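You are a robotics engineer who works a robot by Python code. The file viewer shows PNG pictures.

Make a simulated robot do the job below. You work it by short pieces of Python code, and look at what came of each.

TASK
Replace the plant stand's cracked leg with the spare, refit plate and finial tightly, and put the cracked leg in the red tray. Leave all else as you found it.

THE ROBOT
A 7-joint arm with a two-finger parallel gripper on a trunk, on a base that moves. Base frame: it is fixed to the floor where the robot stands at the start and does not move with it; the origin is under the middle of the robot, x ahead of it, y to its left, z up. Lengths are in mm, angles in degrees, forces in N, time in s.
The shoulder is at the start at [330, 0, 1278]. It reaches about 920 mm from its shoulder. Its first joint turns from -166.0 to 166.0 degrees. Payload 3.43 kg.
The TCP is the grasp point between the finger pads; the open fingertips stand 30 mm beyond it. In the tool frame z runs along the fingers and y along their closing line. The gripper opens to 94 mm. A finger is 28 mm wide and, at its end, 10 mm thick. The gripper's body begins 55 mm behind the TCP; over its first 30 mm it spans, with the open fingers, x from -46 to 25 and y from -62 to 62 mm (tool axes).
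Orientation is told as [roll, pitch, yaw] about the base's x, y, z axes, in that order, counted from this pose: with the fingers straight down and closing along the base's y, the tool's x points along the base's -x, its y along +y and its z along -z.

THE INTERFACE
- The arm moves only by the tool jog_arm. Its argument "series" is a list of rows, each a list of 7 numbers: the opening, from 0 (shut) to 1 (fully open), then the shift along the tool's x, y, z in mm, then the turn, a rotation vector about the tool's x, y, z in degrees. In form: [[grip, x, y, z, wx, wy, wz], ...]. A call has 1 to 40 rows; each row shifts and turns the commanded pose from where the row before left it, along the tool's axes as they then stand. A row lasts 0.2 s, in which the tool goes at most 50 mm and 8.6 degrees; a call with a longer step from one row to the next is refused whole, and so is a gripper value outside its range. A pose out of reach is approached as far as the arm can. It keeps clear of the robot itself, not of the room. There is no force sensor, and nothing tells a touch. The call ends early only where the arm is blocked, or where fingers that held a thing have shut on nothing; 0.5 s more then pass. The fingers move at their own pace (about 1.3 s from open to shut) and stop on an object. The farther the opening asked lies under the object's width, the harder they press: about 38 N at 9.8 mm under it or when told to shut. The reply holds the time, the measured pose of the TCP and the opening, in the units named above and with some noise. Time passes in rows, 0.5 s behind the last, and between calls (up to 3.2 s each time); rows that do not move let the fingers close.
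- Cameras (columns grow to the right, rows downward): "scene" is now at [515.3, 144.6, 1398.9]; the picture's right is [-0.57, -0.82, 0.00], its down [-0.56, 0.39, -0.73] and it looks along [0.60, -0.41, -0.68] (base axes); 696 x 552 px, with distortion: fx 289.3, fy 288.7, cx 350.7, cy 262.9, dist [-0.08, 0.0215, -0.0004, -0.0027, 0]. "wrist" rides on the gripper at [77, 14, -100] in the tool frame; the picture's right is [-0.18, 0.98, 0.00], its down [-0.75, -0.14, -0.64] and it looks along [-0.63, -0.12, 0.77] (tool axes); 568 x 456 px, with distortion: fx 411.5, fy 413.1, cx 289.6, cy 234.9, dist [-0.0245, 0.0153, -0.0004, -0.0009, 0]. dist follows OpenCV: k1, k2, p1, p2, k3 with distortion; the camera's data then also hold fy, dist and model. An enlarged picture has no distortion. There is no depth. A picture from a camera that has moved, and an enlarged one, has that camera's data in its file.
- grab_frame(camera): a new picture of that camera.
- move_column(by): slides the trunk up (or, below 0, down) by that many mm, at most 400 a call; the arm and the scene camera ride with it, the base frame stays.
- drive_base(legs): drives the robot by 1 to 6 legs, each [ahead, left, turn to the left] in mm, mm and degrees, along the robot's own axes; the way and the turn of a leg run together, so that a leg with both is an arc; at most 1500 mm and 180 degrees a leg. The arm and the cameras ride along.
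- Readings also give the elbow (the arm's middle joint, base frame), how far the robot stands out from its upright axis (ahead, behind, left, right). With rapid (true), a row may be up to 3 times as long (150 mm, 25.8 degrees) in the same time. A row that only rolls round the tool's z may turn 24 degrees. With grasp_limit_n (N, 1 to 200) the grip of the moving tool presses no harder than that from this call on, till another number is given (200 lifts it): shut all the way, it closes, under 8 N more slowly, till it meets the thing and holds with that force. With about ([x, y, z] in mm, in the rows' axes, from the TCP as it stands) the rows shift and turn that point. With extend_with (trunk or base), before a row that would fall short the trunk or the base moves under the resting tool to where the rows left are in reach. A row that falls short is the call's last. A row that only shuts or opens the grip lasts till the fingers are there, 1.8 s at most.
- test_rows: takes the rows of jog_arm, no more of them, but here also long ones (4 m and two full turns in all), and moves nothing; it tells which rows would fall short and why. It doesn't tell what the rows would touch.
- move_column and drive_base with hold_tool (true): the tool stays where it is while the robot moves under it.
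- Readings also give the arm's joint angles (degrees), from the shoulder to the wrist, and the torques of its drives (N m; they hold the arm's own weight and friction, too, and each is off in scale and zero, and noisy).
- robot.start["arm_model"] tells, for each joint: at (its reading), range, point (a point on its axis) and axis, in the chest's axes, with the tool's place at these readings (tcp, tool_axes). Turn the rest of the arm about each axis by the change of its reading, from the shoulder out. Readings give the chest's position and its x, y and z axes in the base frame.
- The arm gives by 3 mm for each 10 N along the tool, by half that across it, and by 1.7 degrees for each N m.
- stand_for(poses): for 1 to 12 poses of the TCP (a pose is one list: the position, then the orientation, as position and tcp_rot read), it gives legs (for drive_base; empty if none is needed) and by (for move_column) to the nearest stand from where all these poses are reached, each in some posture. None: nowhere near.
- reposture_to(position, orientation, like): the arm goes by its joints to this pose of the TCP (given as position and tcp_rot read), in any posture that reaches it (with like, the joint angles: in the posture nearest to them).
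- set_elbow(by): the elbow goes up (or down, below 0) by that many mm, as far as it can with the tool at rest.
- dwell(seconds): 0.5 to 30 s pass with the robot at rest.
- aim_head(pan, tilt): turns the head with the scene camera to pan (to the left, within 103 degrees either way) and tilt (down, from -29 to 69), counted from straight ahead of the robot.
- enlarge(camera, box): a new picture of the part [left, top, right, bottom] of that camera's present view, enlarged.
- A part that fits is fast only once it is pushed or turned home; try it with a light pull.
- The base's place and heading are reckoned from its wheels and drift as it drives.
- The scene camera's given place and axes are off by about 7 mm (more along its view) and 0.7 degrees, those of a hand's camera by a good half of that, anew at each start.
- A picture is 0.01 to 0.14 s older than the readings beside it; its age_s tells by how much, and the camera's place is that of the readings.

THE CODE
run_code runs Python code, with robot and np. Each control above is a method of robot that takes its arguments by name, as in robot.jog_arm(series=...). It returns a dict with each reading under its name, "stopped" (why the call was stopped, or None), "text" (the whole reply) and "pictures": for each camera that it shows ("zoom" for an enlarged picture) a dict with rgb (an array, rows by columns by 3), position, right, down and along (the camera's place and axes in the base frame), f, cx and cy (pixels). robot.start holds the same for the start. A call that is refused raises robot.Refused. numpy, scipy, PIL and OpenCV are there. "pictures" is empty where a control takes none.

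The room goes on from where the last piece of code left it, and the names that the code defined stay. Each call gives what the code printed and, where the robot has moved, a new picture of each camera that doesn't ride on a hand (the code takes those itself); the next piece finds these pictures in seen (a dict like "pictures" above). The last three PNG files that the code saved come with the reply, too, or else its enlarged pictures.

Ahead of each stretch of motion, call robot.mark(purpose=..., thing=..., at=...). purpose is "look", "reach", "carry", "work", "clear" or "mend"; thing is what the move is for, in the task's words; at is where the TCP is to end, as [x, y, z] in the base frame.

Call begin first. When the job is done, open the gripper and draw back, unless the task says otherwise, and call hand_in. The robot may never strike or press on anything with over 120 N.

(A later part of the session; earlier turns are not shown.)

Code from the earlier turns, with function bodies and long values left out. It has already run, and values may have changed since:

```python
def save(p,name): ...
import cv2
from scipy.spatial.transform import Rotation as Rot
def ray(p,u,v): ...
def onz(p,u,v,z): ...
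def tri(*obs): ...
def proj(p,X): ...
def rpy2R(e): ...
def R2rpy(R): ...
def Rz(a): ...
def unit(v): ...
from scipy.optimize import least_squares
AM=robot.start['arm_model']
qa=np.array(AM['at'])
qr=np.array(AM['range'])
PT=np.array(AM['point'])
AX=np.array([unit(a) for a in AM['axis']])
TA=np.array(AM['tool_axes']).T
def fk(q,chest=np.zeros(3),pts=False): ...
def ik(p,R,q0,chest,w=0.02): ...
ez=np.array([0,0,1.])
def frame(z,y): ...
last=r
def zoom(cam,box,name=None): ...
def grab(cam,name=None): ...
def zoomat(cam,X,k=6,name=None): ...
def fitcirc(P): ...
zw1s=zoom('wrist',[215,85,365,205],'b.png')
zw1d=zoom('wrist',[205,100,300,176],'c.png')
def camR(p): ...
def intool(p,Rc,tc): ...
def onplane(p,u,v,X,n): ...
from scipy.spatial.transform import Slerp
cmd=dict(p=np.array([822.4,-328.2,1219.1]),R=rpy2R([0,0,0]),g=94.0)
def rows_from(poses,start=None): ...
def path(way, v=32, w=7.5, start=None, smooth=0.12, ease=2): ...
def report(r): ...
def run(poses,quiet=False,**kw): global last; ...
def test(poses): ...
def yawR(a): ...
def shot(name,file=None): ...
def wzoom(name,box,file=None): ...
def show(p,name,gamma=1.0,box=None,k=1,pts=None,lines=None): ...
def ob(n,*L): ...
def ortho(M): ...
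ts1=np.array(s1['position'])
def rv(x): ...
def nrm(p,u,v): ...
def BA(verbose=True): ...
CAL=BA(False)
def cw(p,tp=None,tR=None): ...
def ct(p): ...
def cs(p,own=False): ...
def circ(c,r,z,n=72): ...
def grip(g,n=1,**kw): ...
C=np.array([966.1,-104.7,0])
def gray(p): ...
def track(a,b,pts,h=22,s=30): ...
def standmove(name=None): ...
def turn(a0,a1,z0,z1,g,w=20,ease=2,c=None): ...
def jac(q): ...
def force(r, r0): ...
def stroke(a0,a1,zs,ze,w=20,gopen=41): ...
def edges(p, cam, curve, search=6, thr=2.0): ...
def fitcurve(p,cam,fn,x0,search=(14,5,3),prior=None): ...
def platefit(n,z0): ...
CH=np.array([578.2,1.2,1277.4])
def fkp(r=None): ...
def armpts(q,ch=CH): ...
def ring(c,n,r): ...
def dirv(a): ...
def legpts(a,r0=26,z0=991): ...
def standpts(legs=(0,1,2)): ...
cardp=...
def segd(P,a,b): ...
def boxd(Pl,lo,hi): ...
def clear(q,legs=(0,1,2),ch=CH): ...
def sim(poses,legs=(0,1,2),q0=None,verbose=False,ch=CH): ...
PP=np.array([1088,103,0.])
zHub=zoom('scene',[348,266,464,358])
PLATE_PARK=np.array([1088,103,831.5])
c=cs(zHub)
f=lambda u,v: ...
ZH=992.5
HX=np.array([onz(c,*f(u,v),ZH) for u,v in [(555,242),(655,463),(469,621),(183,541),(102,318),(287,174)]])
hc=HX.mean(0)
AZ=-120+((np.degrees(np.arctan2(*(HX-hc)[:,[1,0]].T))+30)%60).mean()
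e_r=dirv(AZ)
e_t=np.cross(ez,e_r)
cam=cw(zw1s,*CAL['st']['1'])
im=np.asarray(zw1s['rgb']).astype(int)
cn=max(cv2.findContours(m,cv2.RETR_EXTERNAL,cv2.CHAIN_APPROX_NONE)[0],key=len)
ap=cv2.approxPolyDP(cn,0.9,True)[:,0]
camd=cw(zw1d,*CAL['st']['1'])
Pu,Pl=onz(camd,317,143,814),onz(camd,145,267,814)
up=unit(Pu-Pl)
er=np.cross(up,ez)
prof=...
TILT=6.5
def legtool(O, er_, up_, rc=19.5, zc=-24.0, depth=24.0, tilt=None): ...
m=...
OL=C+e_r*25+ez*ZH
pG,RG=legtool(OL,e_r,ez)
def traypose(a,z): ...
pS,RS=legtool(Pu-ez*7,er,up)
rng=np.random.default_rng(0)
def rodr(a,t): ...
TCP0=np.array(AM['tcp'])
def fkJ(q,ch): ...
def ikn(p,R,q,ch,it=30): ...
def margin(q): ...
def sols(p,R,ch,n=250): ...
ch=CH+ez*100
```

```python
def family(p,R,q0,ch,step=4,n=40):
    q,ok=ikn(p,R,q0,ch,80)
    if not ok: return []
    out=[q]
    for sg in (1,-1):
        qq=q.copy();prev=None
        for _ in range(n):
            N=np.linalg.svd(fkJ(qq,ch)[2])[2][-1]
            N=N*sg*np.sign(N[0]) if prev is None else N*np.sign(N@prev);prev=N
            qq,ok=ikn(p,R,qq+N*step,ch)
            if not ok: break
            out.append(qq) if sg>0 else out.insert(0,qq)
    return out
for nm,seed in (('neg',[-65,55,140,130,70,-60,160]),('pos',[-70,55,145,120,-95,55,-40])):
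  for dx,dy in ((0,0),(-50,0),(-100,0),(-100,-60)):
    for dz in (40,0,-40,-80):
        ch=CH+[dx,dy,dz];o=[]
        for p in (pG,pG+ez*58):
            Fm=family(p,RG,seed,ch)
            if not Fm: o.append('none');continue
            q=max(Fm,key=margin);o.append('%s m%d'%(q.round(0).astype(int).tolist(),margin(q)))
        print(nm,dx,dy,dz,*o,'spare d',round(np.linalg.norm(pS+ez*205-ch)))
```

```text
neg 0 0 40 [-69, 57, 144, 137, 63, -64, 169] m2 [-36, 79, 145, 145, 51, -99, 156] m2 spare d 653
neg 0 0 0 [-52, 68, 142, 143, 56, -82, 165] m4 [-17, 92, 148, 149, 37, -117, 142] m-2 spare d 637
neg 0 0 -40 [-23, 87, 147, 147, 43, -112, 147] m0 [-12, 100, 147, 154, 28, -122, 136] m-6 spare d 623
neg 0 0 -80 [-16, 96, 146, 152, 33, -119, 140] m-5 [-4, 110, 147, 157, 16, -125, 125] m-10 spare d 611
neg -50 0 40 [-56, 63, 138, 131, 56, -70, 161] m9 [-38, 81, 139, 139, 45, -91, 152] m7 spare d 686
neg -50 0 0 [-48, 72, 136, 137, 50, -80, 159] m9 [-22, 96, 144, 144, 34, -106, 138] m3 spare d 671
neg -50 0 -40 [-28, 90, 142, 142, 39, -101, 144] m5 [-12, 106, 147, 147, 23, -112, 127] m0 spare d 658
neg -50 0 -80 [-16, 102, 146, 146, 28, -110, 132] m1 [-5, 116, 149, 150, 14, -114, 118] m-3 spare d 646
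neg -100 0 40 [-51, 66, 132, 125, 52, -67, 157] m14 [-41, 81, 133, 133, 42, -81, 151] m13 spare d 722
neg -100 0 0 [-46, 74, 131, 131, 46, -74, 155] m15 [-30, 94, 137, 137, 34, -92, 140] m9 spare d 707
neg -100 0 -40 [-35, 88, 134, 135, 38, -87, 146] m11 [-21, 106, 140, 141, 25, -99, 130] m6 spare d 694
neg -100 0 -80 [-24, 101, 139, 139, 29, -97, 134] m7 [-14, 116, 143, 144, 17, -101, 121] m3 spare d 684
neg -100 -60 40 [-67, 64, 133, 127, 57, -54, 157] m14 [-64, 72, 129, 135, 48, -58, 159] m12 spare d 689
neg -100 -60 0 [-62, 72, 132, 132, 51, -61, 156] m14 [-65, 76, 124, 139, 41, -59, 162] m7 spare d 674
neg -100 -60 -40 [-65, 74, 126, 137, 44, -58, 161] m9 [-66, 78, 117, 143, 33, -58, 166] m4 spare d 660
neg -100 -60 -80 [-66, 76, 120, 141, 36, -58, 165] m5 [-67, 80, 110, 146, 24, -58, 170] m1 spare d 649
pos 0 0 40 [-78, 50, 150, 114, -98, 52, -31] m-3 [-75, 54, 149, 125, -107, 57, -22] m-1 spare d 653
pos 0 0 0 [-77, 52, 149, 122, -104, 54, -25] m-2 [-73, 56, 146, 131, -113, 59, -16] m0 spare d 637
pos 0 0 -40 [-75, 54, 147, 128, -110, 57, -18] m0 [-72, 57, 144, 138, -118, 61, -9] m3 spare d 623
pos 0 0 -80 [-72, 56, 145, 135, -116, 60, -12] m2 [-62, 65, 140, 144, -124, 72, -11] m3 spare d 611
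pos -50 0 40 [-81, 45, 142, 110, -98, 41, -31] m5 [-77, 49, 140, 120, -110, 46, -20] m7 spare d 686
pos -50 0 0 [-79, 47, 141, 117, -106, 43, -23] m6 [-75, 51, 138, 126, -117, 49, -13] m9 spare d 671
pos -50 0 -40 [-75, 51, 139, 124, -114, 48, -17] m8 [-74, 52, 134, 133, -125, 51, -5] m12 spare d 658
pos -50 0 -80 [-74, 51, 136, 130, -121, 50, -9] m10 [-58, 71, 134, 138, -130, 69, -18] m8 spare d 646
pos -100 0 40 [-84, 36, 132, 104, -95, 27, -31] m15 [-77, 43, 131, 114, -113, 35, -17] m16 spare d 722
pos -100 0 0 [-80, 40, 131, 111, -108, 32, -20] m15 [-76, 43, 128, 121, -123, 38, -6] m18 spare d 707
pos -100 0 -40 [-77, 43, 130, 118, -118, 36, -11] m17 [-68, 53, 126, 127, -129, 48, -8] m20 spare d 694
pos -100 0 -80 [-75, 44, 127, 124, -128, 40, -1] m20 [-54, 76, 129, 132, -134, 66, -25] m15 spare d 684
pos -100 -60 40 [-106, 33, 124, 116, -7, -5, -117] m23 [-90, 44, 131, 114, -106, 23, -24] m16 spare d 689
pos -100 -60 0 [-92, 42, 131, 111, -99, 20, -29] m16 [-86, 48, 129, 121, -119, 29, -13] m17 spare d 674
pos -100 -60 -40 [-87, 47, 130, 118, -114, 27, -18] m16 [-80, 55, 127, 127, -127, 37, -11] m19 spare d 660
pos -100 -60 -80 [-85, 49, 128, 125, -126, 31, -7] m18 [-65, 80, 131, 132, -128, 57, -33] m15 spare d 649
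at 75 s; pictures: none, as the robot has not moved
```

```python
def Rleg(pitch,yaw=0):
    # pitch 0: fingers down, 90: the side grasp; yaw is added about the vertical
    return Rz(yaw)@rodr(e_r,np.radians(pitch-90))@RG
print(Rleg(0)[:,2],R2rpy(Rleg(0)),R2rpy(RS))
def sim2(poses,q0,ch,legs=(0,1,2),verbose=False):
    q=np.array(q0,float);mn={};Q=[q]
    for p,R,g in poses:
        p0,R_,_,_=fkJ(q,ch);sl=Slerp([0,1],Rot.from_matrix([R_,R]))
        for s in (.25,.5,.75,1): q,ok=ikn(p0+(p-p0)*s,sl(s).as_matrix(),q,ch)
        d,J=clear(q,legs,ch);Q.append(q)
        d['fing']=boxd((standpts(legs)-p)@R,[-14,-g/2-17,-55],[14,g/2+17,30])-7
        for k in d: mn[k]=min(mn.get(k,1e9),d[k])
        if verbose: print(p.round(0),q.round(0),J[3].round(0),ok,min(d,key=d.get),round(min(d.values())))
    Q=np.array(Q);print('  ',len(poses),{k:int(v) for k,v in mn.items()},'\n   qend',q.round(0),'elbow',J[3].round(0),'margin',np.minimum(Q-qr[:,0],qr[:,1]-Q).min(0).round(0),'step',np.abs(np.diff(Q,axis=0)).max().round(0));return q
for sh in ([-100,-60,30],[-120,-90,20]):
    print('==',sh);ch=CH+sh
    s0_=path([(PP+ez*1080,yawR(160),60)]);q=sim2(s0_,last['joint angles'],CH)
    st=(s0_[-1][0]+sh,s0_[-1][1],60)
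    s1_=path([(np.array([880,-90,1110]),Rleg(15,15),70),(pG-e_t*60+ez*25,Rleg(70),70),(pG-e_t*45,RG,70)],start=st);q=sim2(s1_,q,ch,verbose=sh[0]==-100)
    s1b=path([(pG,RG,70),(pG+ez*60,RG,50)],start=s1_[-1]);q=sim2(s1b,q,ch,(1,2))
    pT,RT=traypose(-45,810)
    s2_=path([(pG+ez*160+e_t*20,Rleg(40),50),(pT+ez*250,RT,50),(pT,RT,50)],start=s1b[-1]);q=sim2(s2_,q,ch,(1,2))
    s3_=path([(pT+ez*280,RT,70),(pS+ez*280+[0,120,0],RS,70),(pS+ez*80,RS,70),(pS,RS,70)],start=s2_[-1]);q=sim2(s3_,q,ch,(1,2))
    s4_=path([(pS+ez*60,RS,50),(np.array([930,-330,1000]),Rleg(10,10),50),(pG+ez*80+e_r*30,RG,50),(pG+ez*60,RG,50),(pG,RG,50)],start=s3_[-1]);q=sim2(s4_,q,ch,(1,2))
```

```text
[ 0. -0. -1.] [ 0.    0.   72.89] [   0.     0.  -147.2]
== [-100, -60, 30]
   10 {'upper': 182, 'elbow': 192, 'fore1': 142, 'fore': 93, 'wrist': 66, 'cam': 40, 'body': 39, 'wall': 73, 'table': 98, 'fing': 99} 
   qend [-58.  88.  87. 110.  91.  93. -32.] elbow [ 804.  297. 1268.] margin [106.  36.  42.  37.  49.  22. 110.] step 4.0
[ 984.   39. 1110.] [-59.  88.  87. 112.  91.  93. -31.] [ 703.  238. 1298.] True fing 51
[ 977.   30. 1110.] [-59.  88.  88. 114.  92.  93. -28.] [ 701.  240. 1298.] True fing 41
[ 967.   17. 1110.] [-59.  88.  88. 118.  94.  92. -25.] [ 699.  241. 1297.] True fing 26
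[ 956.    4. 1110.] [-60.  88.  89. 122.  95.  91. -21.] [ 697.  243. 1297.] True fing 15
[ 946.   -9. 1110.] [-60.  88.  89. 126.  97.  91. -18.] [ 696.  243. 1297.] True fing 12
[ 935.  -22. 1110.] [-60.  88.  90. 129.  99.  90. -14.] [ 696.  244. 1297.] True fing 12
[ 925.  -35. 1110.] [-60.  88.  90. 132. 100.  89. -10.] [ 696.  244. 1297.] True fing 15
[ 914.  -48. 1110.] [-60.  88.  91. 135. 102.  88.  -7.] [ 696.  243. 1298.] True fing 21
[ 904.  -61. 1110.] [-60.  89.  91. 138. 104.  88.  -3.] [ 698.  242. 1298.] True fing 28
[ 893.  -74. 1110.] [-59.  89.  92. 141. 105.  87.   1.] [ 700.  241. 1298.] True fing 39
[ 884.  -85. 1107.] [-59.  88.  94. 144. 109.  86.   4.] [ 699.  241. 1294.] True fing 49
[ 880.  -92. 1099.] [-61.  86.  97. 147. 118.  84.   5.] [ 692.  245. 1279.] True fing 52
[ 878.  -95. 1085.] [-63.  83. 103. 149. 131.  82.   6.] [ 676.  252. 1251.] True fing 51
[ 877.  -98. 1070.] [-66.  78. 111. 150. 146.  79.   7.] [ 656.  257. 1219.] True fing 51
[ 876. -100. 1055.] [-70.  74. 118. 150. 161.  75.  10.] [ 631.  259. 1186.] True fing 47
[ 875. -103. 1041.] [-74.  69. 126. 147. 174.  69.  12.] [ 601.  258. 1154.] True fing 40
[ 874. -106. 1026.] [-79.  64. 132. 144. 187.  61.  14.] [ 567.  254. 1125.] True fing 32
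[ 873. -109. 1011.] [-85.  60. 137. 139. 199.  52.  14.] [ 531.  245. 1098.] True fing 26
[ 873. -111.  998.] [-91.  55. 141. 133. 210.  41.  13.] [ 494.  229. 1070.] True fing 22
[ 875. -114.  987.] [-100.   48.  143.  127.  222.   29.   10.] [ 455.  198. 1038.] True fing 19
[ 880. -116.  977.] [-114.   39.  146.  119.  236.   13.    6.] [412. 140. 999.] True fing 15
[ 883. -117.  971.] [-134.   30.  153.  114.  245.   -2.    6.] [381.  65. 970.] True fing 13
[ 885. -118.  968.] [-147.   27.  160.  112.  243.   -9.   12.] [372.  25. 960.] True fing 13
   23 {'upper': 291, 'elbow': 286, 'fore1': 208, 'fore': 137, 'wrist': 67, 'cam': 122, 'body': 43, 'wall': 92, 'table': 116, 'fing': 11} 
   qend [-147.   27.  160.  112.  243.   -9.   12.] elbow [372.  25. 960.] margin [ 17.  35. -13.  -3. -81.  22. 140.] step 20.0
   6 {'upper': 344, 'elbow': 354, 'fore1': 277, 'fore': 109, 'wrist': 46, 'cam': 110, 'body': 29, 'wall': 206, 'table': 61, 'fing': -5} 
   qend [-102.   34.  134.  118.  238.   15.    2.] elbow [466. 130. 986.] margin [ 17.  90. -13.  29. -83. 100. 160.] step 15.0
   29 {'upper': 269, 'elbow': 261, 'fore1': 176, 'fore': 111, 'wrist': 45, 'cam': 113, 'body': 33, 'wall': 65, 'table': 91, 'fing': 0} 
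   qend [-65.  74. 114.  80. 103.  64.  17.] elbow [ 658.  246. 1190.] margin [ 62.  29.  13.   4. -74.  35. 155.] step 15.0
   37 {'upper': 138, 'elbow': 128, 'fore1': 133, 'fore': 119, 'wrist': 122, 'cam': 113, 'body': 101, 'wall': 72, 'table': 88, 'fing': 50} 
   qend [  11.   73.  111.   57.   95.   64. -105.] elbow [ 815. -161. 1184.] margin [92. 24. 33. 34. 61. 32. 58.] step 9.0
   35 {'upper': 138, 'elbow': 128, 'fore1': 102, 'fore': 70, 'wrist': 46, 'cam': 110, 'body': 26, 'wall': 159, 'table': 80, 'fing': -6} 
   qend [-48.  76. 151. 108. 245.  73. -57.] elbow [ 726.  193. 1189.] margin [115.  24.  -4.  14. -81.  41.  64.] step 14.0
== [-120, -90, 20]
   10 {'upper': 182, 'elbow': 192, 'fore1': 142, 'fore': 93, 'wrist': 66, 'cam': 40, 'body': 39, 'wall': 73, 'table': 98, 'fing': 99} 
   qend [-58.  88.  87. 110.  91.  93. -32.] elbow [ 804.  297. 1268.] margin [106.  36.  42.  37.  49.  22. 110.] step 4.0
   23 {'upper': 286, 'elbow': 277, 'fore1': 220, 'fore': 145, 'wrist': 67, 'cam': 122, 'body': 43, 'wall': 110, 'table': 116, 'fing': 12} 
   qend [-130.   30.  149.  115.  217.   -2.   31.] elbow [374.  44. 959.] margin [ 34.  35.  -2.  -1. -53.  22. 140.] step 14.0
   6 {'upper': 363, 'elbow': 371, 'fore1': 293, 'fore': 122, 'wrist': 46, 'cam': 110, 'body': 29, 'wall': 249, 'table': 83, 'fing': -5} 
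   qend [-105.   31.  131.  120.  212.   13.   29.] elbow [441.  85. 968.] margin [ 34.  93.  -2.  27. -53. 102. 141.] step 7.0
   29 {'upper': 246, 'elbow': 236, 'fore1': 181, 'fore': 115, 'wrist': 45, 'cam': 113, 'body': 33, 'wall': 93, 'table': 91, 'fing': 0} 
   qend [-63.  71. 106.  70. 104.  69.  26.] elbow [ 648.  203. 1165.] margin [ 59.  33.  16.   7. -48.  29. 143.] step 14.0
   37 {'upper': 135, 'elbow': 125, 'fore1': 128, 'fore': 116, 'wrist': 122, 'cam': 113, 'body': 101, 'wall': 107, 'table': 89, 'fing': 50} 
   qend [   6.   71.  105.   59.   99.   68. -102.] elbow [ 799. -163. 1167.] margin [95. 29. 41. 39. 60. 25. 62.] step 9.0
   35 {'upper': 132, 'elbow': 122, 'fore1': 109, 'fore': 92, 'wrist': 46, 'cam': 110, 'body': 26, 'wall': 135, 'table': 78, 'fing': -6} 
   qend [-65.  69. 139. 106. 255.  52. -55.] elbow [ 624.  205. 1139.] margin [ 98.  28.   8.  14. -91.  42.  67.] step 13.0
at 75 s; pictures: none, as the robot has not moved
```

```python
def best(p,R,seed,ch,score=None):
    Fm=[q for q in family(p,R,seed,ch,4,25) if np.sign(q[5])==np.sign(seed[5]) and abs(q[5])>25]
    return max(Fm,key=score or margin) if Fm else None
def fmt(q): return 'none' if q is None else '%s m%d'%(q.round(0).astype(int).tolist(),margin(q))
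slot=C+e_r*20+ez*ZH
pT,RT=traypose(-35,810)
for dx,dy,dz in ((-100,0,0),(-100,-60,20),(-130,-40,0),(-130,-80,0),(-150,-60,-30),(-150,-100,-30),(-170,-80,-70)):
    ch=CH+[dx,dy,dz];v=ts1+[dx,dy,dz]-slot;v=v*(-79/(v@e_t))
    print((dx,dy,dz),'sight r,z',round(v@e_r-5),round(v[2]))
    print('   G',fmt(best(pG,RG,[-55,65,132,128,52,-67,157],ch)),'L',fmt(best(pG+ez*58,RG,[-55,65,132,128,52,-67,157],ch)),'pre',fmt(best(pG-e_t*40,RG,[-55,65,132,128,52,-67,157],ch)))
    print('   S',fmt(best(pS,RS,[11,73,111,57,95,64,-105],ch)),'T',fmt(best(pT,RT,[-65,74,114,80,103,64,17],ch)),'P',fmt(best(PLATE_PARK,yawR(197),[-56,66,105,70,115,78,-62],ch)))
```

```text
(-100, 0, 0) sight r,z -32 85
   G [-47, 73, 131, 131, 46, -73, 156] m16 L [-29, 95, 137, 137, 33, -93, 139] m9 pre [-51, 74, 136, 136, 50, -76, 157] m10
   S [23, 74, 106, 42, 90, 67, -100] m40 T [-67, 70, 107, 92, 111, 74, -3] m39 P [-38, 71, 102, 67, 104, 72, -50] m43
(-100, -60, 20) sight r,z -21 95
   G [-64, 69, 133, 130, 54, -58, 156] m14 L [-64, 74, 126, 137, 45, -59, 161] m10 pre [-75, 66, 136, 134, 58, -52, 160] m10
   S [9, 68, 101, 59, 104, 70, -105] m44 T [-68, 67, 105, 82, 111, 73, 8] m41 P [-39, 69, 101, 58, 103, 70, -40] m44
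(-130, -40, 0) sight r,z -21 82
   G [-54, 74, 129, 128, 48, -64, 153] m17 L [-41, 93, 134, 134, 38, -80, 141] m12 pre [-62, 72, 132, 133, 51, -61, 157] m13
   S [19, 74, 106, 42, 89, 67, -96] m39 T [-62, 70, 104, 80, 108, 73, 6] m41 P [-32, 71, 101, 49, 98, 70, -37] m44
(-130, -80, 0) sight r,z -14 86
   G [-64, 72, 128, 128, 51, -54, 153] m18 L [-66, 76, 121, 135, 40, -53, 160] m12 pre [-74, 69, 131, 133, 54, -49, 158] m13
   S [8, 71, 102, 56, 100, 70, -100] m44 T [-63, 71, 103, 74, 106, 73, 13] m42 P [-31, 73, 106, 42, 90, 67, -30] m39
(-150, -60, -30) sight r,z -15 74
   G [-57, 77, 125, 129, 44, -59, 153] m18 L [-60, 81, 117, 134, 34, -57, 159] m12 pre [-67, 73, 126, 134, 46, -54, 159] m12
   S [15, 76, 103, 45, 91, 70, -95] m43 T [-60, 75, 103, 75, 102, 73, 10] m41 P [-27, 75, 101, 37, 91, 71, -29] m35
(-150, -100, -30) sight r,z -8 78
   G [-65, 77, 124, 129, 47, -51, 152] m18 L [-67, 81, 117, 134, 36, -50, 158] m12 pre [-74, 73, 126, 134, 49, -46, 157] m13
   S [5, 75, 103, 58, 96, 71, -99] m43 T [-59, 75, 103, 68, 100, 73, 17] m42 P none
(-170, -80, -70) sight r,z -10 65
   G [-60, 81, 119, 130, 38, -53, 154] m17 L [-61, 87, 112, 134, 28, -53, 157] m12 pre [-69, 77, 119, 135, 39, -49, 160] m11
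   S [11, 80, 105, 49, 87, 72, -94] m41 T [-57, 81, 105, 70, 94, 73, 14] m41 P none
at 75 s; pictures: none, as the robot has not moved
```

```python
def jsim(q0,q1,ch,legs=(0,1,2),g=70,held=False,n=13,verbose=True):
    mn={}
    for s in np.linspace(0,1,n):
        q=np.array(q0)*(1-s)+np.array(q1)*s;d,J=clear(q,legs,ch);p,R=fk(q,ch)
        d['fing']=boxd((standpts(legs)-p)@R,[-14,-g/2-17,-55],[14,g/2+17,30])-7
        if held:
            L=p+LEGT@R.T;O=np.vstack([standpts(legs),cardp]);d['leg']=min(np.linalg.norm(L[:,None]-O[None],axis=2).min()-14,L[:,2].min()-807)
        for k in d: mn[k]=min(mn.get(k,1e9),d[k])
        if verbose: print(p.round(0),R[:,2],J[3].round(0),min(d,key=d.get),round(min(d.values())))
    print({k:int(v) for k,v in mn.items()})
LEGT=(np.array([OL+e_r*x+ez*y for x,y in np.vstack([prof,[[-10,0],[-10,-49.6]]])])-pG)@RG
sh=np.array([-110,-20,0.]);ch=CH+sh
s0_=path([(PP+ez*1110,yawR(130),70)]);qA=sim2(s0_,last['joint angles'],CH)
pB=pG-e_t*50
qB=best(pB,RG,[-55,65,132,128,52,-67,157],ch);print(fmt(qB))
jsim(qA,qB,ch)
print()
st=(s0_[-1][0]+sh,s0_[-1][1],70)
qA2=sim2(path([(np.array([900,-110,1120]),yawR(60),70)],start=st),qA,ch)
jsim(qA2,qB,ch)
```

```text
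11 {'upper': 183, 'elbow': 192, 'fore1': 142, 'fore': 93, 'wrist': 66, 'cam': 37, 'body': 40, 'wall': 72, 'table': 98, 'fing': 99} 
   qend [-58.  92.  86. 110.  87.  93.  -2.] elbow [ 804.  297. 1294.] margin [106.  32.  42.  37.  49.  22. 110.] step 7.0
[-58, 73, 136, 137, 53, -70, 157] m10
[ 978.   83. 1110.] [ 0. -0. -1.] [ 694.  277. 1294.] fing 64
[ 976.   31. 1073.] [ 0.02 -0.2  -0.98] [ 695.  277. 1281.] fing 26
[ 969.  -20. 1046.] [ 0.04 -0.4  -0.92] [ 695.  277. 1268.] fing -5
[ 959.  -68. 1027.] [ 0.06 -0.57 -0.82] [ 694.  277. 1255.] body -7
[ 948. -109. 1017.] [ 0.09 -0.72 -0.68] [ 694.  276. 1242.] wrist -9
[ 937. -143. 1014.] [ 0.14 -0.83 -0.53] [ 693.  275. 1229.] wrist -26
[ 928. -167. 1014.] [ 0.22 -0.9  -0.38] [ 691.  274. 1216.] wrist -43
[ 922. -181. 1015.] [ 0.32 -0.92 -0.23] [ 689.  272. 1203.] wrist -36
[ 917. -185. 1014.] [ 0.44 -0.89 -0.11] [ 687.  270. 1191.] fing -7
[ 913. -180. 1010.] [ 0.57 -0.82 -0.02] [ 684.  268. 1178.] fing -7
[ 907. -165. 1000.] [ 0.7  -0.71  0.03] [ 681.  266. 1166.] fing -7
[ 897. -144.  986.] [ 0.82 -0.57  0.03] [ 678.  264. 1154.] fing 10
[ 880. -116.  969.] [ 0.92 -0.4   0.  ] [ 674.  261. 1143.] fing 16
{'upper': 259, 'elbow': 252, 'fore1': 170, 'fore': 19, 'wrist': -43, 'cam': 66, 'body': -7, 'wall': 82, 'table': 116, 'fing': -7}

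   12 {'upper': 252, 'elbow': 244, 'fore1': 208, 'fore': 196, 'wrist': 108, 'cam': 134, 'body': 98, 'wall': 83, 'table': 368, 'fing': 14} 
   qend [-43.  92.  83. 127.  84.  94.  36.] elbow [ 765.  206. 1296.] margin [106.  32.  61.  20.  77.  21. 136.] step 4.0
[ 900. -110. 1120.] [ 0.  0. -1.] [ 765.  206. 1296.] fing 55
[ 881. -145. 1087.] [-0.09 -0.2  -0.98] [ 761.  212. 1283.] fing 9
[ 862. -178. 1064.] [-0.16 -0.4  -0.9 ] [ 755.  219. 1270.] fing 6
[ 847. -207. 1051.] [-0.2  -0.58 -0.79] [ 750.  225. 1257.] fing 10
[ 837. -232. 1045.] [-0.2  -0.74 -0.64] [ 743.  230. 1243.] body 11
[ 833. -250. 1044.] [-0.14 -0.87 -0.48] [ 736.  236. 1230.] body 10
[ 837. -259. 1045.] [-0.04 -0.95 -0.32] [ 729.  241. 1217.] body 11
[ 847. -259. 1044.] [ 0.1  -0.98 -0.17] [ 721.  245. 1204.] body 13
[ 860. -248. 1040.] [ 0.28 -0.96 -0.06] [ 712.  249. 1191.] fing 12
[ 873. -228. 1030.] [ 0.46 -0.89  0.01] [ 703.  253. 1179.] fing -7
[ 883. -198. 1014.] [ 0.64 -0.76  0.05] [ 694.  256. 1167.] fing -4
[ 886. -160.  993.] [ 0.8  -0.6   0.04] [ 684.  259. 1155.] fing 12
[ 880. -116.  969.] [ 0.92 -0.4   0.  ] [ 674.  261. 1143.] fing 16
{'upper': 242, 'elbow': 234, 'fore1': 145, 'fore': 68, 'wrist': 28, 'cam': 121, 'body': 9, 'wall': 96, 'table': 116, 'fing': -7}
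at 75 s; pictures: none, as the robot has not moved
```

```python
import time
def fkB(Q,ch):
    n=len(Q);R=np.tile(np.eye(3),(n,1,1));t=np.zeros((n,3));P=[];A=[]
    for i in range(7):
        P.append(R@PT[i]+t+ch);A.append(R@AX[i]);a=AX[i];K=np.array([[0,-a[2],a[1]],[a[2],0,-a[0]],[-a[1],a[0],0]]);th=np.radians(Q[:,i]-qa[i])[:,None,None]
        Ri=np.eye(3)+np.sin(th)*K+(1-np.cos(th))*(K@K);t=np.einsum('nij,nj->ni',R,PT[i]-Ri@PT[i])+t;R=R@Ri
    return R@TCP0+t+ch,R@TA,P,A
def segB(O,a,b):
    d=b-a;t=np.clip(np.einsum('nmi,ni->nm',O[None]-a[:,None],d)/np.maximum((d*d).sum(1),1e-9)[:,None],0,1)
    return np.linalg.norm(O[None]-a[:,None]-t[...,None]*d[:,None],axis=2).min(1)
def boxB(L,lo,hi):
    d=np.maximum(np.array(lo)-L,L-np.array(hi));return (np.linalg.norm(np.maximum(d,0),axis=2)+np.minimum(d.max(2),0)).min(1)
NAMES=['upper','fore1','fore','wrist','cam','body','fing','wall','table','leg']
def clearB(Q,ch,O,g,held):
    p,R,J,A=fkB(Q,ch);disc=J[5]-A[5]*60;L=np.einsum('nmi,nij->nmj',O[None]-p[:,None],R)
    D=[segB(O,J[1],J[3])-77,segB(O,J[3],J[4])-62,segB(O,J[4],disc)-57,segB(O,J[5],p-R[:,:,2]*110)-59,segB(O,p+R@[88,15,-108],p+R@[75,13,-100])-35,boxB(L,[-46,-62,-110],[25,62,-55])-7,boxB(L,[-14,-g/2-17,-55],[14,g/2+17,30])-7,488.6+(J[3][:,0]-1264)*.1-J[3][:,1]-72,np.minimum(disc[:,2]-850,(p-R[:,:,2]*55)[:,2]-800-62*np.abs(R[:,2,1])-46*np.abs(R[:,2,0]))]
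    if held:
        sk=[(0,-25),(45,-12),(80,50),(118,67)];S=[p+R@((OL+e_r*x+ez*y-pG)@RG) for x,y in sk]
        D.append(np.min([segB(O,a,b)-7-r for a,b,r in zip(S[:-1],S[1:],(27,20,12))],axis=0))
    return np.array(D).T,p,R
def plan(q0,q1,ch,legs,g=70,held=False,N=12,init=None,want=40):
    O=np.vstack([standpts(legs),cardp[::2]]);q0=np.array(q0,float);q1=np.array(q1,float);s=np.linspace(0,1,N+2)[:,None]
    Qi=q0*(1-s)+q1*s
    if init is not None: Qi=Qi+np.sin(np.pi*s)*np.array(init)
    De=clearB(np.array([q0,q1]),ch,O,g,held)[0];W=np.minimum(want,np.minimum(De[0]+s*130,De[1]+(1-s)*130))
    def f(x):
        Q=np.vstack([q0,x.reshape(N,7),q1]);D,p,R=clearB(Q,ch,O,g,held)
        return np.r_[np.diff(Q,axis=0).ravel(),np.diff(p,axis=0).ravel()*.35,np.diff(R,axis=0).ravel()*40,np.diff(Q,2,axis=0).ravel(),np.diff(p,2,axis=0).ravel()*.4,(np.maximum(0,W-D)*2).ravel(),(np.maximum(0,9-np.minimum(Q-qr[:,0],qr[:,1]-Q))*6).ravel()]
    r=least_squares(f,Qi[1:-1].ravel(),max_nfev=30);Q=np.vstack([q0,r.x.reshape(N,7),q1]);D,p,R=clearB(Q,ch,O,g,held)
    print('cost',round(r.cost))
    for q,d,pp,RR in zip(Q,D,p,R): print(q.round(0),pp.round(0),RR[:,2],NAMES[d.argmin()],round(d.min()))
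    return Q
t0=time.time()
s0_=path([(PP+ez*1100,yawR(135),70)]);qA=sim2(s0_,last['joint angles'],CH)
Q1=plan(qA,qB,ch,(0,1,2),init=[0,15,-15,0,0,0,0]);print(time.time()-t0)
from scipy.interpolate import CubicSpline
def jposes(Q,ch,g0,g1,p0=None,R0_=None,p1=None,R1_=None,v=34,w=7.8,ease=2,easeout=True):
    s=np.linspace(0,1,len(Q));u=np.linspace(0,1,200);p,R,_,_=fkB(CubicSpline(s,Q)(u),ch)
    if p0 is not None: p=p+(p0-p[0])*(1-u[:,None])+(p1-p[-1])*u[:,None]
    if R0_ is not None: R=Rot.from_rotvec(Rot.from_matrix(R0_@R[0].T).as_rotvec()*(1-u[:,None])+Rot.from_matrix(R1_@R[-1].T).as_rotvec()*u[:,None]).as_matrix()@R
    return [(a,b,g0+(g1-g0)*c) for a,b,c in zip(p,R,u)]
W1=jposes(Q1,ch,70,70);ps=path(W1[1:],start=W1[0]);q=sim2(ps,qA,ch,verbose=True)
```

```text
11 {'upper': 182, 'elbow': 192, 'fore1': 142, 'fore': 93, 'wrist': 66, 'cam': 37, 'body': 39, 'wall': 72, 'table': 97, 'fing': 99} 
   qend [-58.  91.  87. 110.  88.  93.  -7.] elbow [ 804.  297. 1288.] margin [106.  33.  42.  37.  49.  22. 110.] step 7.0
cost 6212
[-58.  91.  87. 110.  88.  93.  -7.] [ 978.   83. 1100.] [ 0. -0. -1.] fing 61
[-61.  95.  88. 113.  84.  78.   6.] [ 985.   60. 1107.] [ 0.11 -0.16 -0.98] fing 55
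[-64.  97.  91. 115.  80.  64.  18.] [ 990.   36. 1115.] [ 0.2  -0.33 -0.92] fing 50
[-66.  99.  93. 117.  76.  50.  31.] [ 994.   12. 1123.] [ 0.28 -0.48 -0.83] fing 49
[-67. 101.  96. 119.  72.  35.  45.] [ 996.  -13. 1132.] [ 0.35 -0.62 -0.7 ] wall 52
[-67. 102.  99. 122.  67.  21.  59.] [ 996.  -39. 1141.] [ 0.41 -0.73 -0.55] wall 51
[-67. 101. 101. 125.  63.   8.  74.] [ 993.  -66. 1151.] [ 0.46 -0.8  -0.39] wall 53
[-65. 100. 104. 128.  58.  -6.  89.] [ 987.  -93. 1161.] [ 0.52 -0.83 -0.21] body 51
[-63.  98. 106. 131.  54. -19. 104.] [ 978. -118. 1172.] [ 0.57 -0.82 -0.04] body 41
[-61.  95. 108. 135.  51. -33. 118.] [ 966. -139. 1177.] [ 0.64 -0.76  0.12] body 39
[-59.  89. 111. 139.  49. -48. 132.] [ 949. -147. 1165.] [ 0.73 -0.65  0.23] wrist 37
[-59.  82. 118. 141.  51. -59. 144.] [ 928. -137. 1123.] [ 0.81 -0.53  0.25] fing 31
[-60.  78. 129. 142.  53. -65. 151.] [ 893. -124. 1046.] [ 0.87 -0.47  0.12] fing 16
[-58.  73. 136. 137.  53. -70. 157.] [ 880. -116.  969.] [ 0.92 -0.4   0.  ] fing 16
4.314824104309082
[ 979.   80. 1101.] [-59.  91.  86. 110.  88.  92.  -5.] [ 692.  279. 1285.] True fing 60
[ 981.   73. 1103.] [-60.  90.  85. 111.  88.  90.  -1.] [ 688.  282. 1278.] True fing 58
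[ 984.   62. 1107.] [-61.  88.  83. 113.  89.  87.   4.] [ 682.  286. 1267.] True fing 56
[ 987.   51. 1110.] [-62.  86.  82. 114.  89.  84.   9.] [ 677.  289. 1256.] True fing 53
[ 989.   40. 1114.] [-63.  84.  80. 115.  89.  81.  15.] [ 671.  292. 1242.] True fing 51
[ 992.   29. 1118.] [-63.  81.  79. 116.  90.  78.  20.] [ 666.  293. 1228.] True fing 49
[ 993.   17. 1122.] [-64.  79.  78. 117.  90.  75.  26.] [ 661.  294. 1213.] True fing 49
[ 995.    5. 1126.] [-65.  76.  77. 118.  91.  72.  31.] [ 655.  293. 1196.] True fing 50
[ 996.   -7. 1130.] [-65.  73.  76. 120.  91.  69.  36.] [ 650.  291. 1179.] True fing 52
[ 996.  -20. 1134.] [-66.  70.  75. 121.  92.  65.  42.] [ 646.  288. 1161.] True fing 57
[ 996.  -33. 1139.] [-66.  67.  75. 122.  93.  62.  47.] [ 641.  283. 1142.] True fing 63
[ 995.  -46. 1143.] [-67.  64.  75. 124.  95.  58.  52.] [ 635.  276. 1123.] True body 60
[ 994.  -60. 1149.] [-67.  60.  75. 125.  97.  54.  57.] [ 630.  268. 1103.] True body 56
[ 991.  -74. 1154.] [-67.  57.  76. 127. 100.  50.  62.] [ 625.  258. 1083.] True body 54
[ 988.  -89. 1160.] [-67.  53.  77. 129. 104.  46.  66.] [ 619.  245. 1062.] True body 52
[ 984. -103. 1166.] [-67.  49.  78. 131. 109.  42.  69.] [ 612.  229. 1039.] True body 46
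[ 978. -118. 1171.] [-67.  44.  80. 132. 116.  38.  72.] [ 604.  208. 1015.] True body 40
[ 971. -131. 1175.] [-67.  37.  82. 134. 124.  35.  74.] [592. 179. 987.] True body 37
[ 961. -141. 1174.] [-68.  29.  85. 136. 133.  33.  77.] [571. 137. 955.] True body 36
[ 950. -145. 1164.] [-74.  19.  91. 137. 141.  32.  82.] [537.  84. 926.] True wrist 36
[ 938. -142. 1143.] [-95.  11. 112. 138. 146.  30.  89.] [498.  41. 911.] True wrist 36
[ 925. -136. 1116.] [-112.   15.  133.  137.  160.   22.   82.] [467.  55. 912.] True fing 26
[ 912. -131. 1088.] [-122.   18.  146.  135.  169.   19.   77.] [441.  63. 915.] True fing 11
[ 899. -126. 1059.] [-130.   21.  154.  134.  175.   17.   74.] [417.  68. 919.] True fing 12
[ 888. -122. 1030.] [-135.   23.  161.  133.  179.   15.   72.] [396.  69. 922.] True fing 18
[ 881. -119. 1000.] [-141.   24.  166.  130.  183.   14.   72.] [380.  64. 925.] True fing 20
[ 879. -117.  979.] [-145.   25.  170.  128.  186.   13.   72.] [372.  57. 926.] True fing 19
[ 880. -116.  969.] [-147.   24.  172.  126.  188.   12.   72.] [370.  51. 925.] True fing 16
   28 {'upper': 264, 'elbow': 257, 'fore1': 167, 'fore': 74, 'wrist': 35, 'cam': 104, 'body': 36, 'wall': 62, 'table': 116, 'fing': 11} 
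   qend [-147.   24.  172.  126.  188.   12.   72.] elbow [370.  51. 925.] margin [ 17.  33. -25.   9. -24.  22.  83.] step 22.0
at 75 s; pictures: none, as the robot has not moved
```

```python
def planM(q0,q1,ch,legs,qM0,g=70,held=False,want=40,slope=130):
    O=np.vstack([standpts(legs),cardp[::2]]);q0=np.array(q0,float);q1=np.array(q1,float);s=np.linspace(0,1,11)[:,None];M0=np.atleast_2d(np.array(qM0,float))
    De=clearB(np.array([q0,q1]),ch,O,g,held)[0];u=np.linspace(0,1,10*(len(M0)+1)+1)[:,None];W=np.minimum(want,np.minimum(De[0]+u*slope,De[1]+(1-u)*slope))
    def mk(x):
        K=np.vstack([q0,x.reshape(-1,7),q1]);return K,np.vstack([q0[None]]+[(a*(1-s)+b*s)[1:] for a,b in zip(K[:-1],K[1:])])
    def f(x):
        K,Q=mk(x);D,p,R=clearB(Q,ch,O,g,held)
        return np.r_[np.linalg.norm(np.diff(K,axis=0),axis=1).sum()*.25,np.linalg.norm(np.diff(p,axis=0),axis=1).sum()*.1,np.linalg.norm(np.diff(R,axis=0),axis=(1,2)).sum()*15,(np.maximum(0,W-D)*2).ravel(),(np.maximum(0,9-np.minimum(Q-qr[:,0],qr[:,1]-Q))*8).ravel()]
    r=least_squares(f,M0.ravel(),max_nfev=60);K,Q=mk(r.x);D,p,R=clearB(Q,ch,O,g,held)
    for q,d,pp,RR in list(zip(Q,D,p,R))[::2]: print(q.round(0),pp.round(0),RR[:,2],NAMES[d.argmin()],round(d.min()))
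    print('min',D.min().round(0));return K[1:-1]
sh=np.array([-125,-45,0.]);ch=CH+sh
pB=pG-e_t*62
qB=best(pB,RG,[-55,65,132,128,52,-67,157],ch);print(fmt(qB))
qM=planM(qA,qB,ch,(0,1,2),[-59,89,111,139,49,-48,132],want=35,slope=30)[0]
pM,RM=fk(qM,ch)
q=sim2(path([(pB+ez*60,RG,70),(pB,RG,70),(pG,RG,70),(pG+ez*58,RG,50)],start=(pM,RM,70)),qM,ch,verbose=True)
```

```text
[-71, 68, 134, 136, 54, -55, 161] m10
[-58.  91.  87. 110.  88.  93.  -7.] [ 963.   58. 1100.] [ 0. -0. -1.] fing 35
[-60.  94.  90. 116.  94.  81.  -3.] [ 977.   37. 1103.] [ 0.19 -0.03 -0.98] fing 38
[-62.  96.  93. 122. 101.  69.  -0.] [ 983.   10. 1110.] [ 0.34 -0.11 -0.93] fing 36
[-64.  99.  96. 128. 108.  57.   3.] [ 976.  -23. 1118.] [ 0.45 -0.21 -0.87] fing 32
[-66. 101.  99. 133. 114.  45.   6.] [ 956.  -61. 1128.] [ 0.49 -0.35 -0.79] fing 43
[-67. 104. 103. 139. 121.  33.   9.] [ 920. -100. 1138.] [ 0.48 -0.51 -0.72] body 69
[-68.  97. 109. 139. 108.  16.  40.] [ 885. -138. 1101.] [ 0.31 -0.78 -0.54] fing 47
[-69.  90. 115. 138.  94.  -2.  70.] [ 869. -161. 1089.] [ 0.31 -0.92 -0.25] wrist 33
[-70.  82. 121. 137.  81. -20. 100.] [ 873. -160. 1075.] [ 0.48 -0.88  0.02] fing 28
[-71.  75. 127. 137.  67. -37. 131.] [ 881. -139. 1037.] [ 0.72 -0.68  0.12] fing 25
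[-71.  68. 134. 136.  54. -55. 161.] [ 869. -111.  969.] [ 0.92 -0.4  -0.  ] fing 26
min 24.0
[ 918. -101. 1133.] [-68. 100. 103. 140. 128.  36.   8.] [ 624.  283. 1335.] True body 64
[ 913. -102. 1123.] [-69.  93. 105. 142. 139.  40.   6.] [ 617.  291. 1289.] True body 56
[ 906. -103. 1108.] [-72.  84. 109. 144. 155.  45.   6.] [ 603.  293. 1224.] True body 48
[ 899. -105. 1093.] [-74.  74. 114. 144. 170.  47.   8.] [ 581.  287. 1163.] True body 43
[ 892. -106. 1078.] [-78.  66. 120. 142. 184.  46.  11.] [ 553.  273. 1107.] True fing 39
[ 885. -108. 1063.] [-84.  57. 126. 139. 197.  42.  13.] [ 517.  251. 1059.] True fing 33
[ 878. -109. 1048.] [-91.  49. 131. 135. 210.  34.  15.] [ 475.  221. 1016.] True fing 29
[ 873. -110. 1030.] [-102.   41.  137.  129.  222.   24.   14.] [433. 181. 981.] True fing 28
[ 870. -111. 1005.] [-113.   35.  143.  123.  231.   14.   12.] [400. 139. 957.] True fing 28
[ 875. -114.  981.] [-120.   31.  146.  118.  236.    7.   11.] [389. 107. 943.] True fing 21
[ 894. -122.  969.] [-119.   27.  144.  114.  236.    6.   12.] [403.  92. 934.] True fing 9
[ 916. -131.  975.] [-109.   26.  137.  113.  232.    9.   14.] [432.  96. 932.] True fing -6
[ 926. -136.  996.] [-99.  28. 131. 115. 227.  15.  15.] [456. 113. 939.] True fing -7
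[ 926. -136. 1016.] [-94.  31. 128. 118. 224.  19.  16.] [470. 130. 948.] True fing -7
[ 926. -136. 1026.] [-92.  33. 127. 120. 222.  21.  17.] [477. 138. 953.] True fing -7
   15 {'upper': 333, 'elbow': 337, 'fore1': 247, 'fore': 114, 'wrist': 46, 'cam': 89, 'body': 29, 'wall': 57, 'table': 69, 'fing': -7} 
   qend [-92.  33. 127. 120. 222.  21.  17.] elbow [477. 138. 953.] margin [ 44.  20.   1.   3. -72.  68. 155.] step 16.0
at 75 s; pictures: none, as the robot has not moved
```

```python
s0_=path([(PP+ez*900,None,50),(PP+ez*1140,yawR(135),70)]);qA=sim2(s0_,last['joint angles'],CH)
for pM,pit,yw in (([935,-150,1150],95,-22),([940,-165,1160],95,-28)):
    pM=np.array(pM,float);RM=Rleg(pit,yw)
    Fm=[q for q in family(pM,RM,[-59,89,111,139,49,-48,132],ch,4,15) if q[5]<-35]
    print([fmt(q) for q in Fm[::3]])
    qM=max(Fm,key=lambda q:margin(q)-0.2*abs(q[5]+50));print(fmt(qM))
    jsim(qA,qM,ch,n=7)
    q=sim2(path([(pB+ez*95,Rleg(92,-4),70),(pB+e_t*5,RG,70),(pG,RG,70),(pG+ez*58,RG,50)],start=(pM,RM,70)),qM,ch,verbose=True)
```

```text
13 {'upper': 182, 'elbow': 192, 'fore1': 141, 'fore': 93, 'wrist': 66, 'cam': 42, 'body': 38, 'wall': 73, 'table': 98, 'fing': 95} 
   qend [-58.  93.  82. 109.  85.  97.  -7.] elbow [ 806.  295. 1301.] margin [106.  31.  42.  37.  49.  18. 109.] step 7.0
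['[-63, 92, 110, 138, 44, -36, 140] m9', '[-60, 97, 114, 138, 48, -42, 134] m8', '[-57, 102, 119, 139, 51, -48, 128] m8', '[-53, 108, 124, 139, 53, -55, 123] m8', '[-48, 112, 129, 139, 54, -61, 119] m8', '[-42, 117, 135, 139, 54, -68, 115] m7', '[-36, 120, 142, 139, 54, -74, 111] m3']
[-56, 104, 120, 139, 52, -50, 126] m8
[ 963.   58. 1140.] [ 0. -0. -1.] [ 681.  250. 1301.] fing 56
[ 966.  -32. 1111.] [ 0.08 -0.3  -0.95] [ 683.  248. 1309.] fing 28
[ 956. -111. 1101.] [ 0.13 -0.58 -0.8 ] [ 684.  246. 1317.] fing 43
[ 942. -167. 1107.] [ 0.2  -0.79 -0.58] [ 685.  244. 1325.] fing 15
[ 934. -193. 1123.] [ 0.31 -0.89 -0.32] [ 686.  242. 1333.] fing -4
[ 933. -188. 1139.] [ 0.49 -0.87 -0.09] [ 686.  240. 1341.] fing 20
[ 935. -150. 1150.] [ 0.7  -0.71  0.09] [ 686.  239. 1350.] body 29
{'upper': 312, 'elbow': 311, 'fore1': 241, 'fore': 107, 'wrist': 44, 'cam': 117, 'body': 28, 'wall': 107, 'table': 280, 'fing': -3}
[ 929. -147. 1143.] [-56. 104. 121. 140.  51. -52. 129.] [ 685.  240. 1346.] True body 29
[ 918. -140. 1128.] [-56. 102. 123. 142.  49. -56. 133.] [ 685.  243. 1335.] True fing 26
[ 901. -130. 1106.] [-56.  99. 126. 144.  47. -61. 139.] [ 683.  247. 1315.] True fing 24
[ 885. -120. 1083.] [-57.  95. 129. 146.  46. -66. 144.] [ 680.  252. 1290.] True fing 35
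[ 874. -114. 1059.] [-57.  91. 132. 146.  48. -70. 147.] [ 677.  254. 1262.] True fing 31
[ 871. -112. 1031.] [-57.  87. 135. 143.  50. -72. 149.] [ 677.  251. 1234.] True fing 28
[ 872. -112. 1001.] [-56.  84. 138. 140.  52. -73. 149.] [ 678.  246. 1209.] True fing 25
[ 880. -116.  979.] [-55.  81. 138. 136.  52. -73. 149.] [ 682.  237. 1190.] True fing 17
[ 899. -124.  969.] [-53.  79. 137. 133.  51. -72. 149.] [ 692.  226. 1183.] True fing 6
[ 918. -132.  977.] [-51.  80. 133. 131.  47. -71. 148.] [ 703.  218. 1188.] True fing -6
[ 926. -136.  997.] [-50.  82. 131. 132.  44. -70. 149.] [ 709.  217. 1204.] True fing -7
[ 926. -136. 1017.] [-50.  85. 129. 134.  41. -71. 150.] [ 710.  220. 1219.] True fing -7
[ 926. -136. 1026.] [-51.  86. 128. 135.  40. -71. 150.] [ 710.  222. 1227.] True fing -7
   13 {'upper': 229, 'elbow': 219, 'fore1': 138, 'fore': 93, 'wrist': 42, 'cam': 89, 'body': 29, 'wall': 104, 'table': 117, 'fing': -7} 
   qend [-51.  86. 128. 135.  40. -71. 150.] elbow [ 710.  222. 1227.] margin [107.  20.   9.   1. 112.  42.  22.] step 6.0
['[-60, 96, 112, 136, 54, -35, 128] m11', '[-57, 102, 117, 136, 57, -42, 122] m10', '[-53, 107, 122, 136, 59, -49, 117] m10', '[-48, 112, 127, 137, 60, -55, 113] m10', '[-43, 117, 134, 137, 60, -62, 110] m7', '[-37, 121, 140, 137, 60, -69, 106] m3']
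[-52, 109, 124, 136, 59, -51, 116] m10
[ 963.   58. 1140.] [ 0. -0. -1.] [ 681.  250. 1301.] fing 56
[ 972.  -31. 1112.] [ 0.1  -0.28 -0.96] [ 686.  245. 1314.] fing 30
[ 966. -109. 1101.] [ 0.16 -0.54 -0.82] [ 690.  239. 1327.] fing 40
[ 954. -166. 1104.] [ 0.21 -0.75 -0.62] [ 694.  234. 1340.] fing 12
[ 944. -196. 1119.] [ 0.3  -0.87 -0.38] [ 697.  228. 1353.] fing -2
[ 940. -196. 1140.] [ 0.44 -0.89 -0.13] [ 699.  222. 1366.] fing 21
[ 940. -165. 1160.] [ 0.62 -0.78  0.09] [ 700.  217. 1379.] body 40
{'upper': 312, 'elbow': 311, 'fore1': 243, 'fore': 104, 'wrist': 44, 'cam': 116, 'body': 40, 'wall': 107, 'table': 290, 'fing': -2}
[ 934. -161. 1152.] [-52. 109. 124. 138.  57. -53. 119.] [ 700.  218. 1376.] True body 34
[ 923. -152. 1137.] [-52. 107. 126. 140.  54. -56. 124.] [ 700.  221. 1367.] True fing 27
[ 907. -139. 1114.] [-52. 104. 129. 143.  50. -62. 131.] [ 700.  226. 1347.] True fing 19
[ 890. -127. 1092.] [-53. 101. 131. 145.  48. -69. 138.] [ 699.  233. 1322.] True fing 29
[ 877. -116. 1067.] [-53.  96. 134. 146.  48. -74. 143.] [ 698.  237. 1291.] True fing 36
[ 871. -112. 1039.] [-53.  92. 137. 144.  49. -76. 145.] [ 698.  237. 1261.] True fing 29
[ 872. -112. 1009.] [-52.  87. 139. 141.  51. -77. 146.] [ 700.  232. 1232.] True fing 26
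[ 878. -115.  983.] [-51.  84. 141. 137.  52. -78. 146.] [ 703.  225. 1210.] True fing 19
[ 895. -122.  970.] [-49.  82. 139. 133.  50. -77. 145.] [ 711.  214. 1200.] True fing 9
[ 916. -131.  976.] [-47.  83. 136. 131.  47. -75. 145.] [ 721.  205. 1205.] True fing -6
[ 926. -136.  996.] [-46.  85. 133. 132.  44. -75. 145.] [ 727.  203. 1222.] True fing -7
[ 926. -136. 1016.] [-47.  88. 131. 134.  41. -75. 146.] [ 727.  206. 1238.] True fing -7
[ 926. -136. 1026.] [-47.  89. 130. 135.  40. -75. 146.] [ 727.  207. 1247.] True fing -7
   13 {'upper': 217, 'elbow': 207, 'fore1': 127, 'fore': 90, 'wrist': 43, 'cam': 89, 'body': 29, 'wall': 122, 'table': 117, 'fing': -7} 
   qend [-47.  89. 130. 135.  40. -75. 146.] elbow [ 727.  207. 1247.] margin [111.  15.   6.   1. 105.  37.  26.] step 7.0
at 75 s; pictures: none, as the robot has not moved
```

```python
s0_=path([(PP+ez*1170,yawR(135),70)],start=(PP+ez*890,cmd['R'],44));qA=sim2(s0_,last['joint angles'],CH+ez*60)
sh=np.array([-150,-55,60.]);ch=CH+sh
print('G',fmt(best(pG,RG,[-55,65,132,128,52,-67,157],ch)),'L',fmt(best(pG+ez*58,RG,[-55,65,132,128,52,-67,157],ch)),'pre',fmt(best(pB,RG,[-55,65,132,128,52,-67,157],ch)))
for pM,pit,yw in (([925,-150,1170],85,-22),([905,-135,1160],85,-20)):
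    pM=np.array(pM,float);RM=Rleg(pit,yw)
    Fm=[q for q in family(pM,RM,[-59,89,111,139,49,-48,132],ch,4,15) if q[5]<-35]
    qM=max(Fm,key=lambda q:margin(q)-0.3*abs(q[5]+45));print(fmt(qM))
    jsim(qA,qM,ch,n=9)
    q=sim2(path([(pB+ez*95,Rleg(88,-4),70),(pB+e_t*5,RG,70),(pG,RG,70),(pG+ez*58,RG,50)],start=(pM,RM,70)),qM,ch,verbose=True)
print('   S',fmt(best(pS,RS,[11,73,111,57,95,64,-105],ch-ez*120)),'T',fmt(best(pT,RT,[-65,74,114,80,103,64,17],ch)),'P',fmt(best(PLATE_PARK,yawR(197),[-56,66,105,70,115,78,-62],ch-ez*120)))
```

```text
11 {'upper': 212, 'elbow': 212, 'fore1': 158, 'fore': 104, 'wrist': 94, 'cam': 57, 'body': 71, 'wall': 72, 'table': 158, 'fing': 100} 
   qend [-58.  92.  86. 110.  87.  94.  -7.] elbow [ 804.  297. 1352.] margin [106.  32.  42.  37.  49.  21. 110.] step 7.0
G [-60, 63, 128, 117, 57, -51, 152] m18 L [-56, 74, 127, 125, 48, -59, 152] m19 pre [-79, 57, 133, 125, 63, -41, 159] m13
[-52, 107, 124, 135, 47, -45, 125] m12
[ 938.   48. 1170.] [ 0. -0. -1.] [ 654.  242. 1352.] fing 72
[ 939.  -18. 1149.] [ 0.05 -0.22 -0.97] [ 658.  239. 1362.] fing 51
[ 932.  -79. 1137.] [ 0.08 -0.43 -0.9 ] [ 661.  235. 1371.] fing 70
[ 923. -129. 1134.] [ 0.11 -0.61 -0.78] [ 664.  232. 1381.] fing 67
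[ 915. -166. 1138.] [ 0.17 -0.75 -0.64] [ 666.  228. 1390.] fing 45
[ 912. -188. 1146.] [ 0.25 -0.84 -0.48] [ 668.  224. 1400.] fing 37
[ 914. -192. 1156.] [ 0.38 -0.87 -0.32] [ 670.  221. 1410.] fing 31
[ 919. -180. 1164.] [ 0.53 -0.82 -0.19] [ 671.  217. 1419.] fing 38
[ 925. -150. 1170.] [ 0.7  -0.71 -0.09] [ 672.  213. 1429.] fing 54
{'upper': 359, 'elbow': 353, 'fore1': 292, 'fore': 156, 'wrist': 81, 'cam': 146, 'body': 56, 'wall': 113, 'table': 327, 'fing': 31}
[ 921. -147. 1161.] [-52. 106. 125. 136.  46. -47. 127.] [ 673.  214. 1422.] True fing 48
[ 912. -141. 1144.] [-53. 104. 127. 137.  45. -51. 131.] [ 674.  218. 1405.] True fing 38
[ 898. -131. 1118.] [-53.  99. 130. 138.  45. -57. 136.] [ 673.  224. 1375.] True fing 34
[ 885. -122. 1093.] [-54.  94. 133. 138.  46. -62. 140.] [ 669.  230. 1341.] True fing 40
[ 875. -115. 1066.] [-55.  89. 136. 137.  49. -66. 143.] [ 664.  233. 1307.] True fing 36
[ 871. -112. 1037.] [-55.  84. 138. 134.  52. -68. 144.] [ 660.  231. 1274.] True fing 30
[ 872. -112. 1006.] [-54.  80. 141. 130.  55. -70. 144.] [ 658.  224. 1244.] True fing 26
[ 879. -115.  981.] [-53.  76. 141. 125.  57. -70. 143.] [ 659.  214. 1220.] True fing 18
[ 896. -123.  970.] [-51.  74. 140. 121.  57. -69. 142.] [ 667.  202. 1209.] True fing 9
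[ 917. -132.  976.] [-49.  75. 137. 119.  54. -68. 142.] [ 677.  194. 1213.] True fing -6
[ 926. -136.  996.] [-48.  77. 135. 121.  51. -67. 143.] [ 684.  194. 1227.] True fing -7
[ 926. -136. 1016.] [-49.  79. 133. 123.  49. -67. 144.] [ 685.  198. 1242.] True fing -7
[ 926. -136. 1026.] [-49.  80. 132. 125.  47. -67. 144.] [ 686.  201. 1250.] True fing -7
   13 {'upper': 240, 'elbow': 230, 'fore1': 151, 'fore': 103, 'wrist': 46, 'cam': 89, 'body': 29, 'wall': 123, 'table': 117, 'fing': -7} 
   qend [-49.  80. 132. 125.  47. -67. 144.] elbow [ 686.  201. 1250.] margin [109.  17.   6.   9. 107.  45.  28.] step 6.0
[-56, 105, 124, 138, 46, -46, 130] m8
[ 938.   48. 1170.] [ 0. -0. -1.] [ 654.  242. 1352.] fing 72
[ 936.  -17. 1147.] [ 0.05 -0.22 -0.97] [ 656.  241. 1360.] fing 49
[ 927.  -76. 1134.] [ 0.07 -0.44 -0.89] [ 656.  239. 1368.] fing 66
[ 915. -125. 1131.] [ 0.1  -0.63 -0.77] [ 657.  238. 1375.] fing 68
[ 904. -161. 1135.] [ 0.16 -0.77 -0.62] [ 657.  237. 1383.] fing 47
[ 899. -181. 1142.] [ 0.26 -0.85 -0.45] [ 657.  236. 1391.] fing 43
[ 899. -183. 1151.] [ 0.39 -0.87 -0.3 ] [ 657.  234. 1398.] fing 36
[ 902. -168. 1157.] [ 0.55 -0.81 -0.18] [ 656.  233. 1406.] fing 37
[ 905. -135. 1160.] [ 0.72 -0.69 -0.09] [ 655.  232. 1414.] body 52
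{'upper': 359, 'elbow': 353, 'fore1': 294, 'fore': 157, 'wrist': 78, 'cam': 154, 'body': 52, 'wall': 113, 'table': 317, 'fing': 36}
[ 901. -133. 1150.] [-56. 104. 125. 138.  45. -48. 132.] [ 657.  233. 1404.] True body 48
[ 894. -128. 1131.] [-56. 100. 127. 139.  45. -52. 136.] [ 659.  236. 1382.] True fing 44
[ 884. -121. 1102.] [-56.  95. 131. 139.  46. -58. 141.] [ 658.  240. 1345.] True fing 44
[ 875. -115. 1073.] [-57.  89. 134. 138.  48. -63. 144.] [ 654.  241. 1307.] True fing 40
[ 871. -112. 1043.] [-57.  84. 137. 135.  51. -66. 146.] [ 649.  239. 1271.] True fing 31
[ 872. -112. 1011.] [-56.  79. 139. 131.  55. -67. 145.] [ 647.  232. 1240.] True fing 27
[ 877. -114.  984.] [-55.  75. 140. 126.  58. -67. 144.] [ 647.  222. 1214.] True fing 20
[ 894. -122.  970.] [-53.  73. 139. 121.  58. -67. 143.] [ 654.  209. 1201.] True fing 9
[ 916. -131.  975.] [-51.  73. 136. 119.  55. -65. 143.] [ 666.  200. 1203.] True fing -6
[ 926. -136.  995.] [-50.  75. 133. 121.  52. -65. 144.] [ 674.  200. 1218.] True fing -7
[ 926. -136. 1016.] [-51.  77. 132. 123.  49. -65. 146.] [ 676.  204. 1232.] True fing -7
[ 926. -136. 1026.] [-51.  79. 131. 125.  48. -65. 146.] [ 676.  207. 1240.] True fing -7
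   12 {'upper': 247, 'elbow': 237, 'fore1': 155, 'fore': 105, 'wrist': 46, 'cam': 89, 'body': 29, 'wall': 114, 'table': 118, 'fing': -7} 
   qend [-51.  79. 131. 125.  48. -65. 146.] elbow [ 676.  207. 1240.] margin [107.  19.   7.   8. 106.  48.  26.] step 6.0
   S [13, 78, 103, 50, 91, 73, -97] m42 T [-55, 64, 101, 61, 109, 69, 16] m45 P [-31, 78, 103, 47, 90, 73, -34] m42
at 75 s; pictures: none, as the robot has not moved
```

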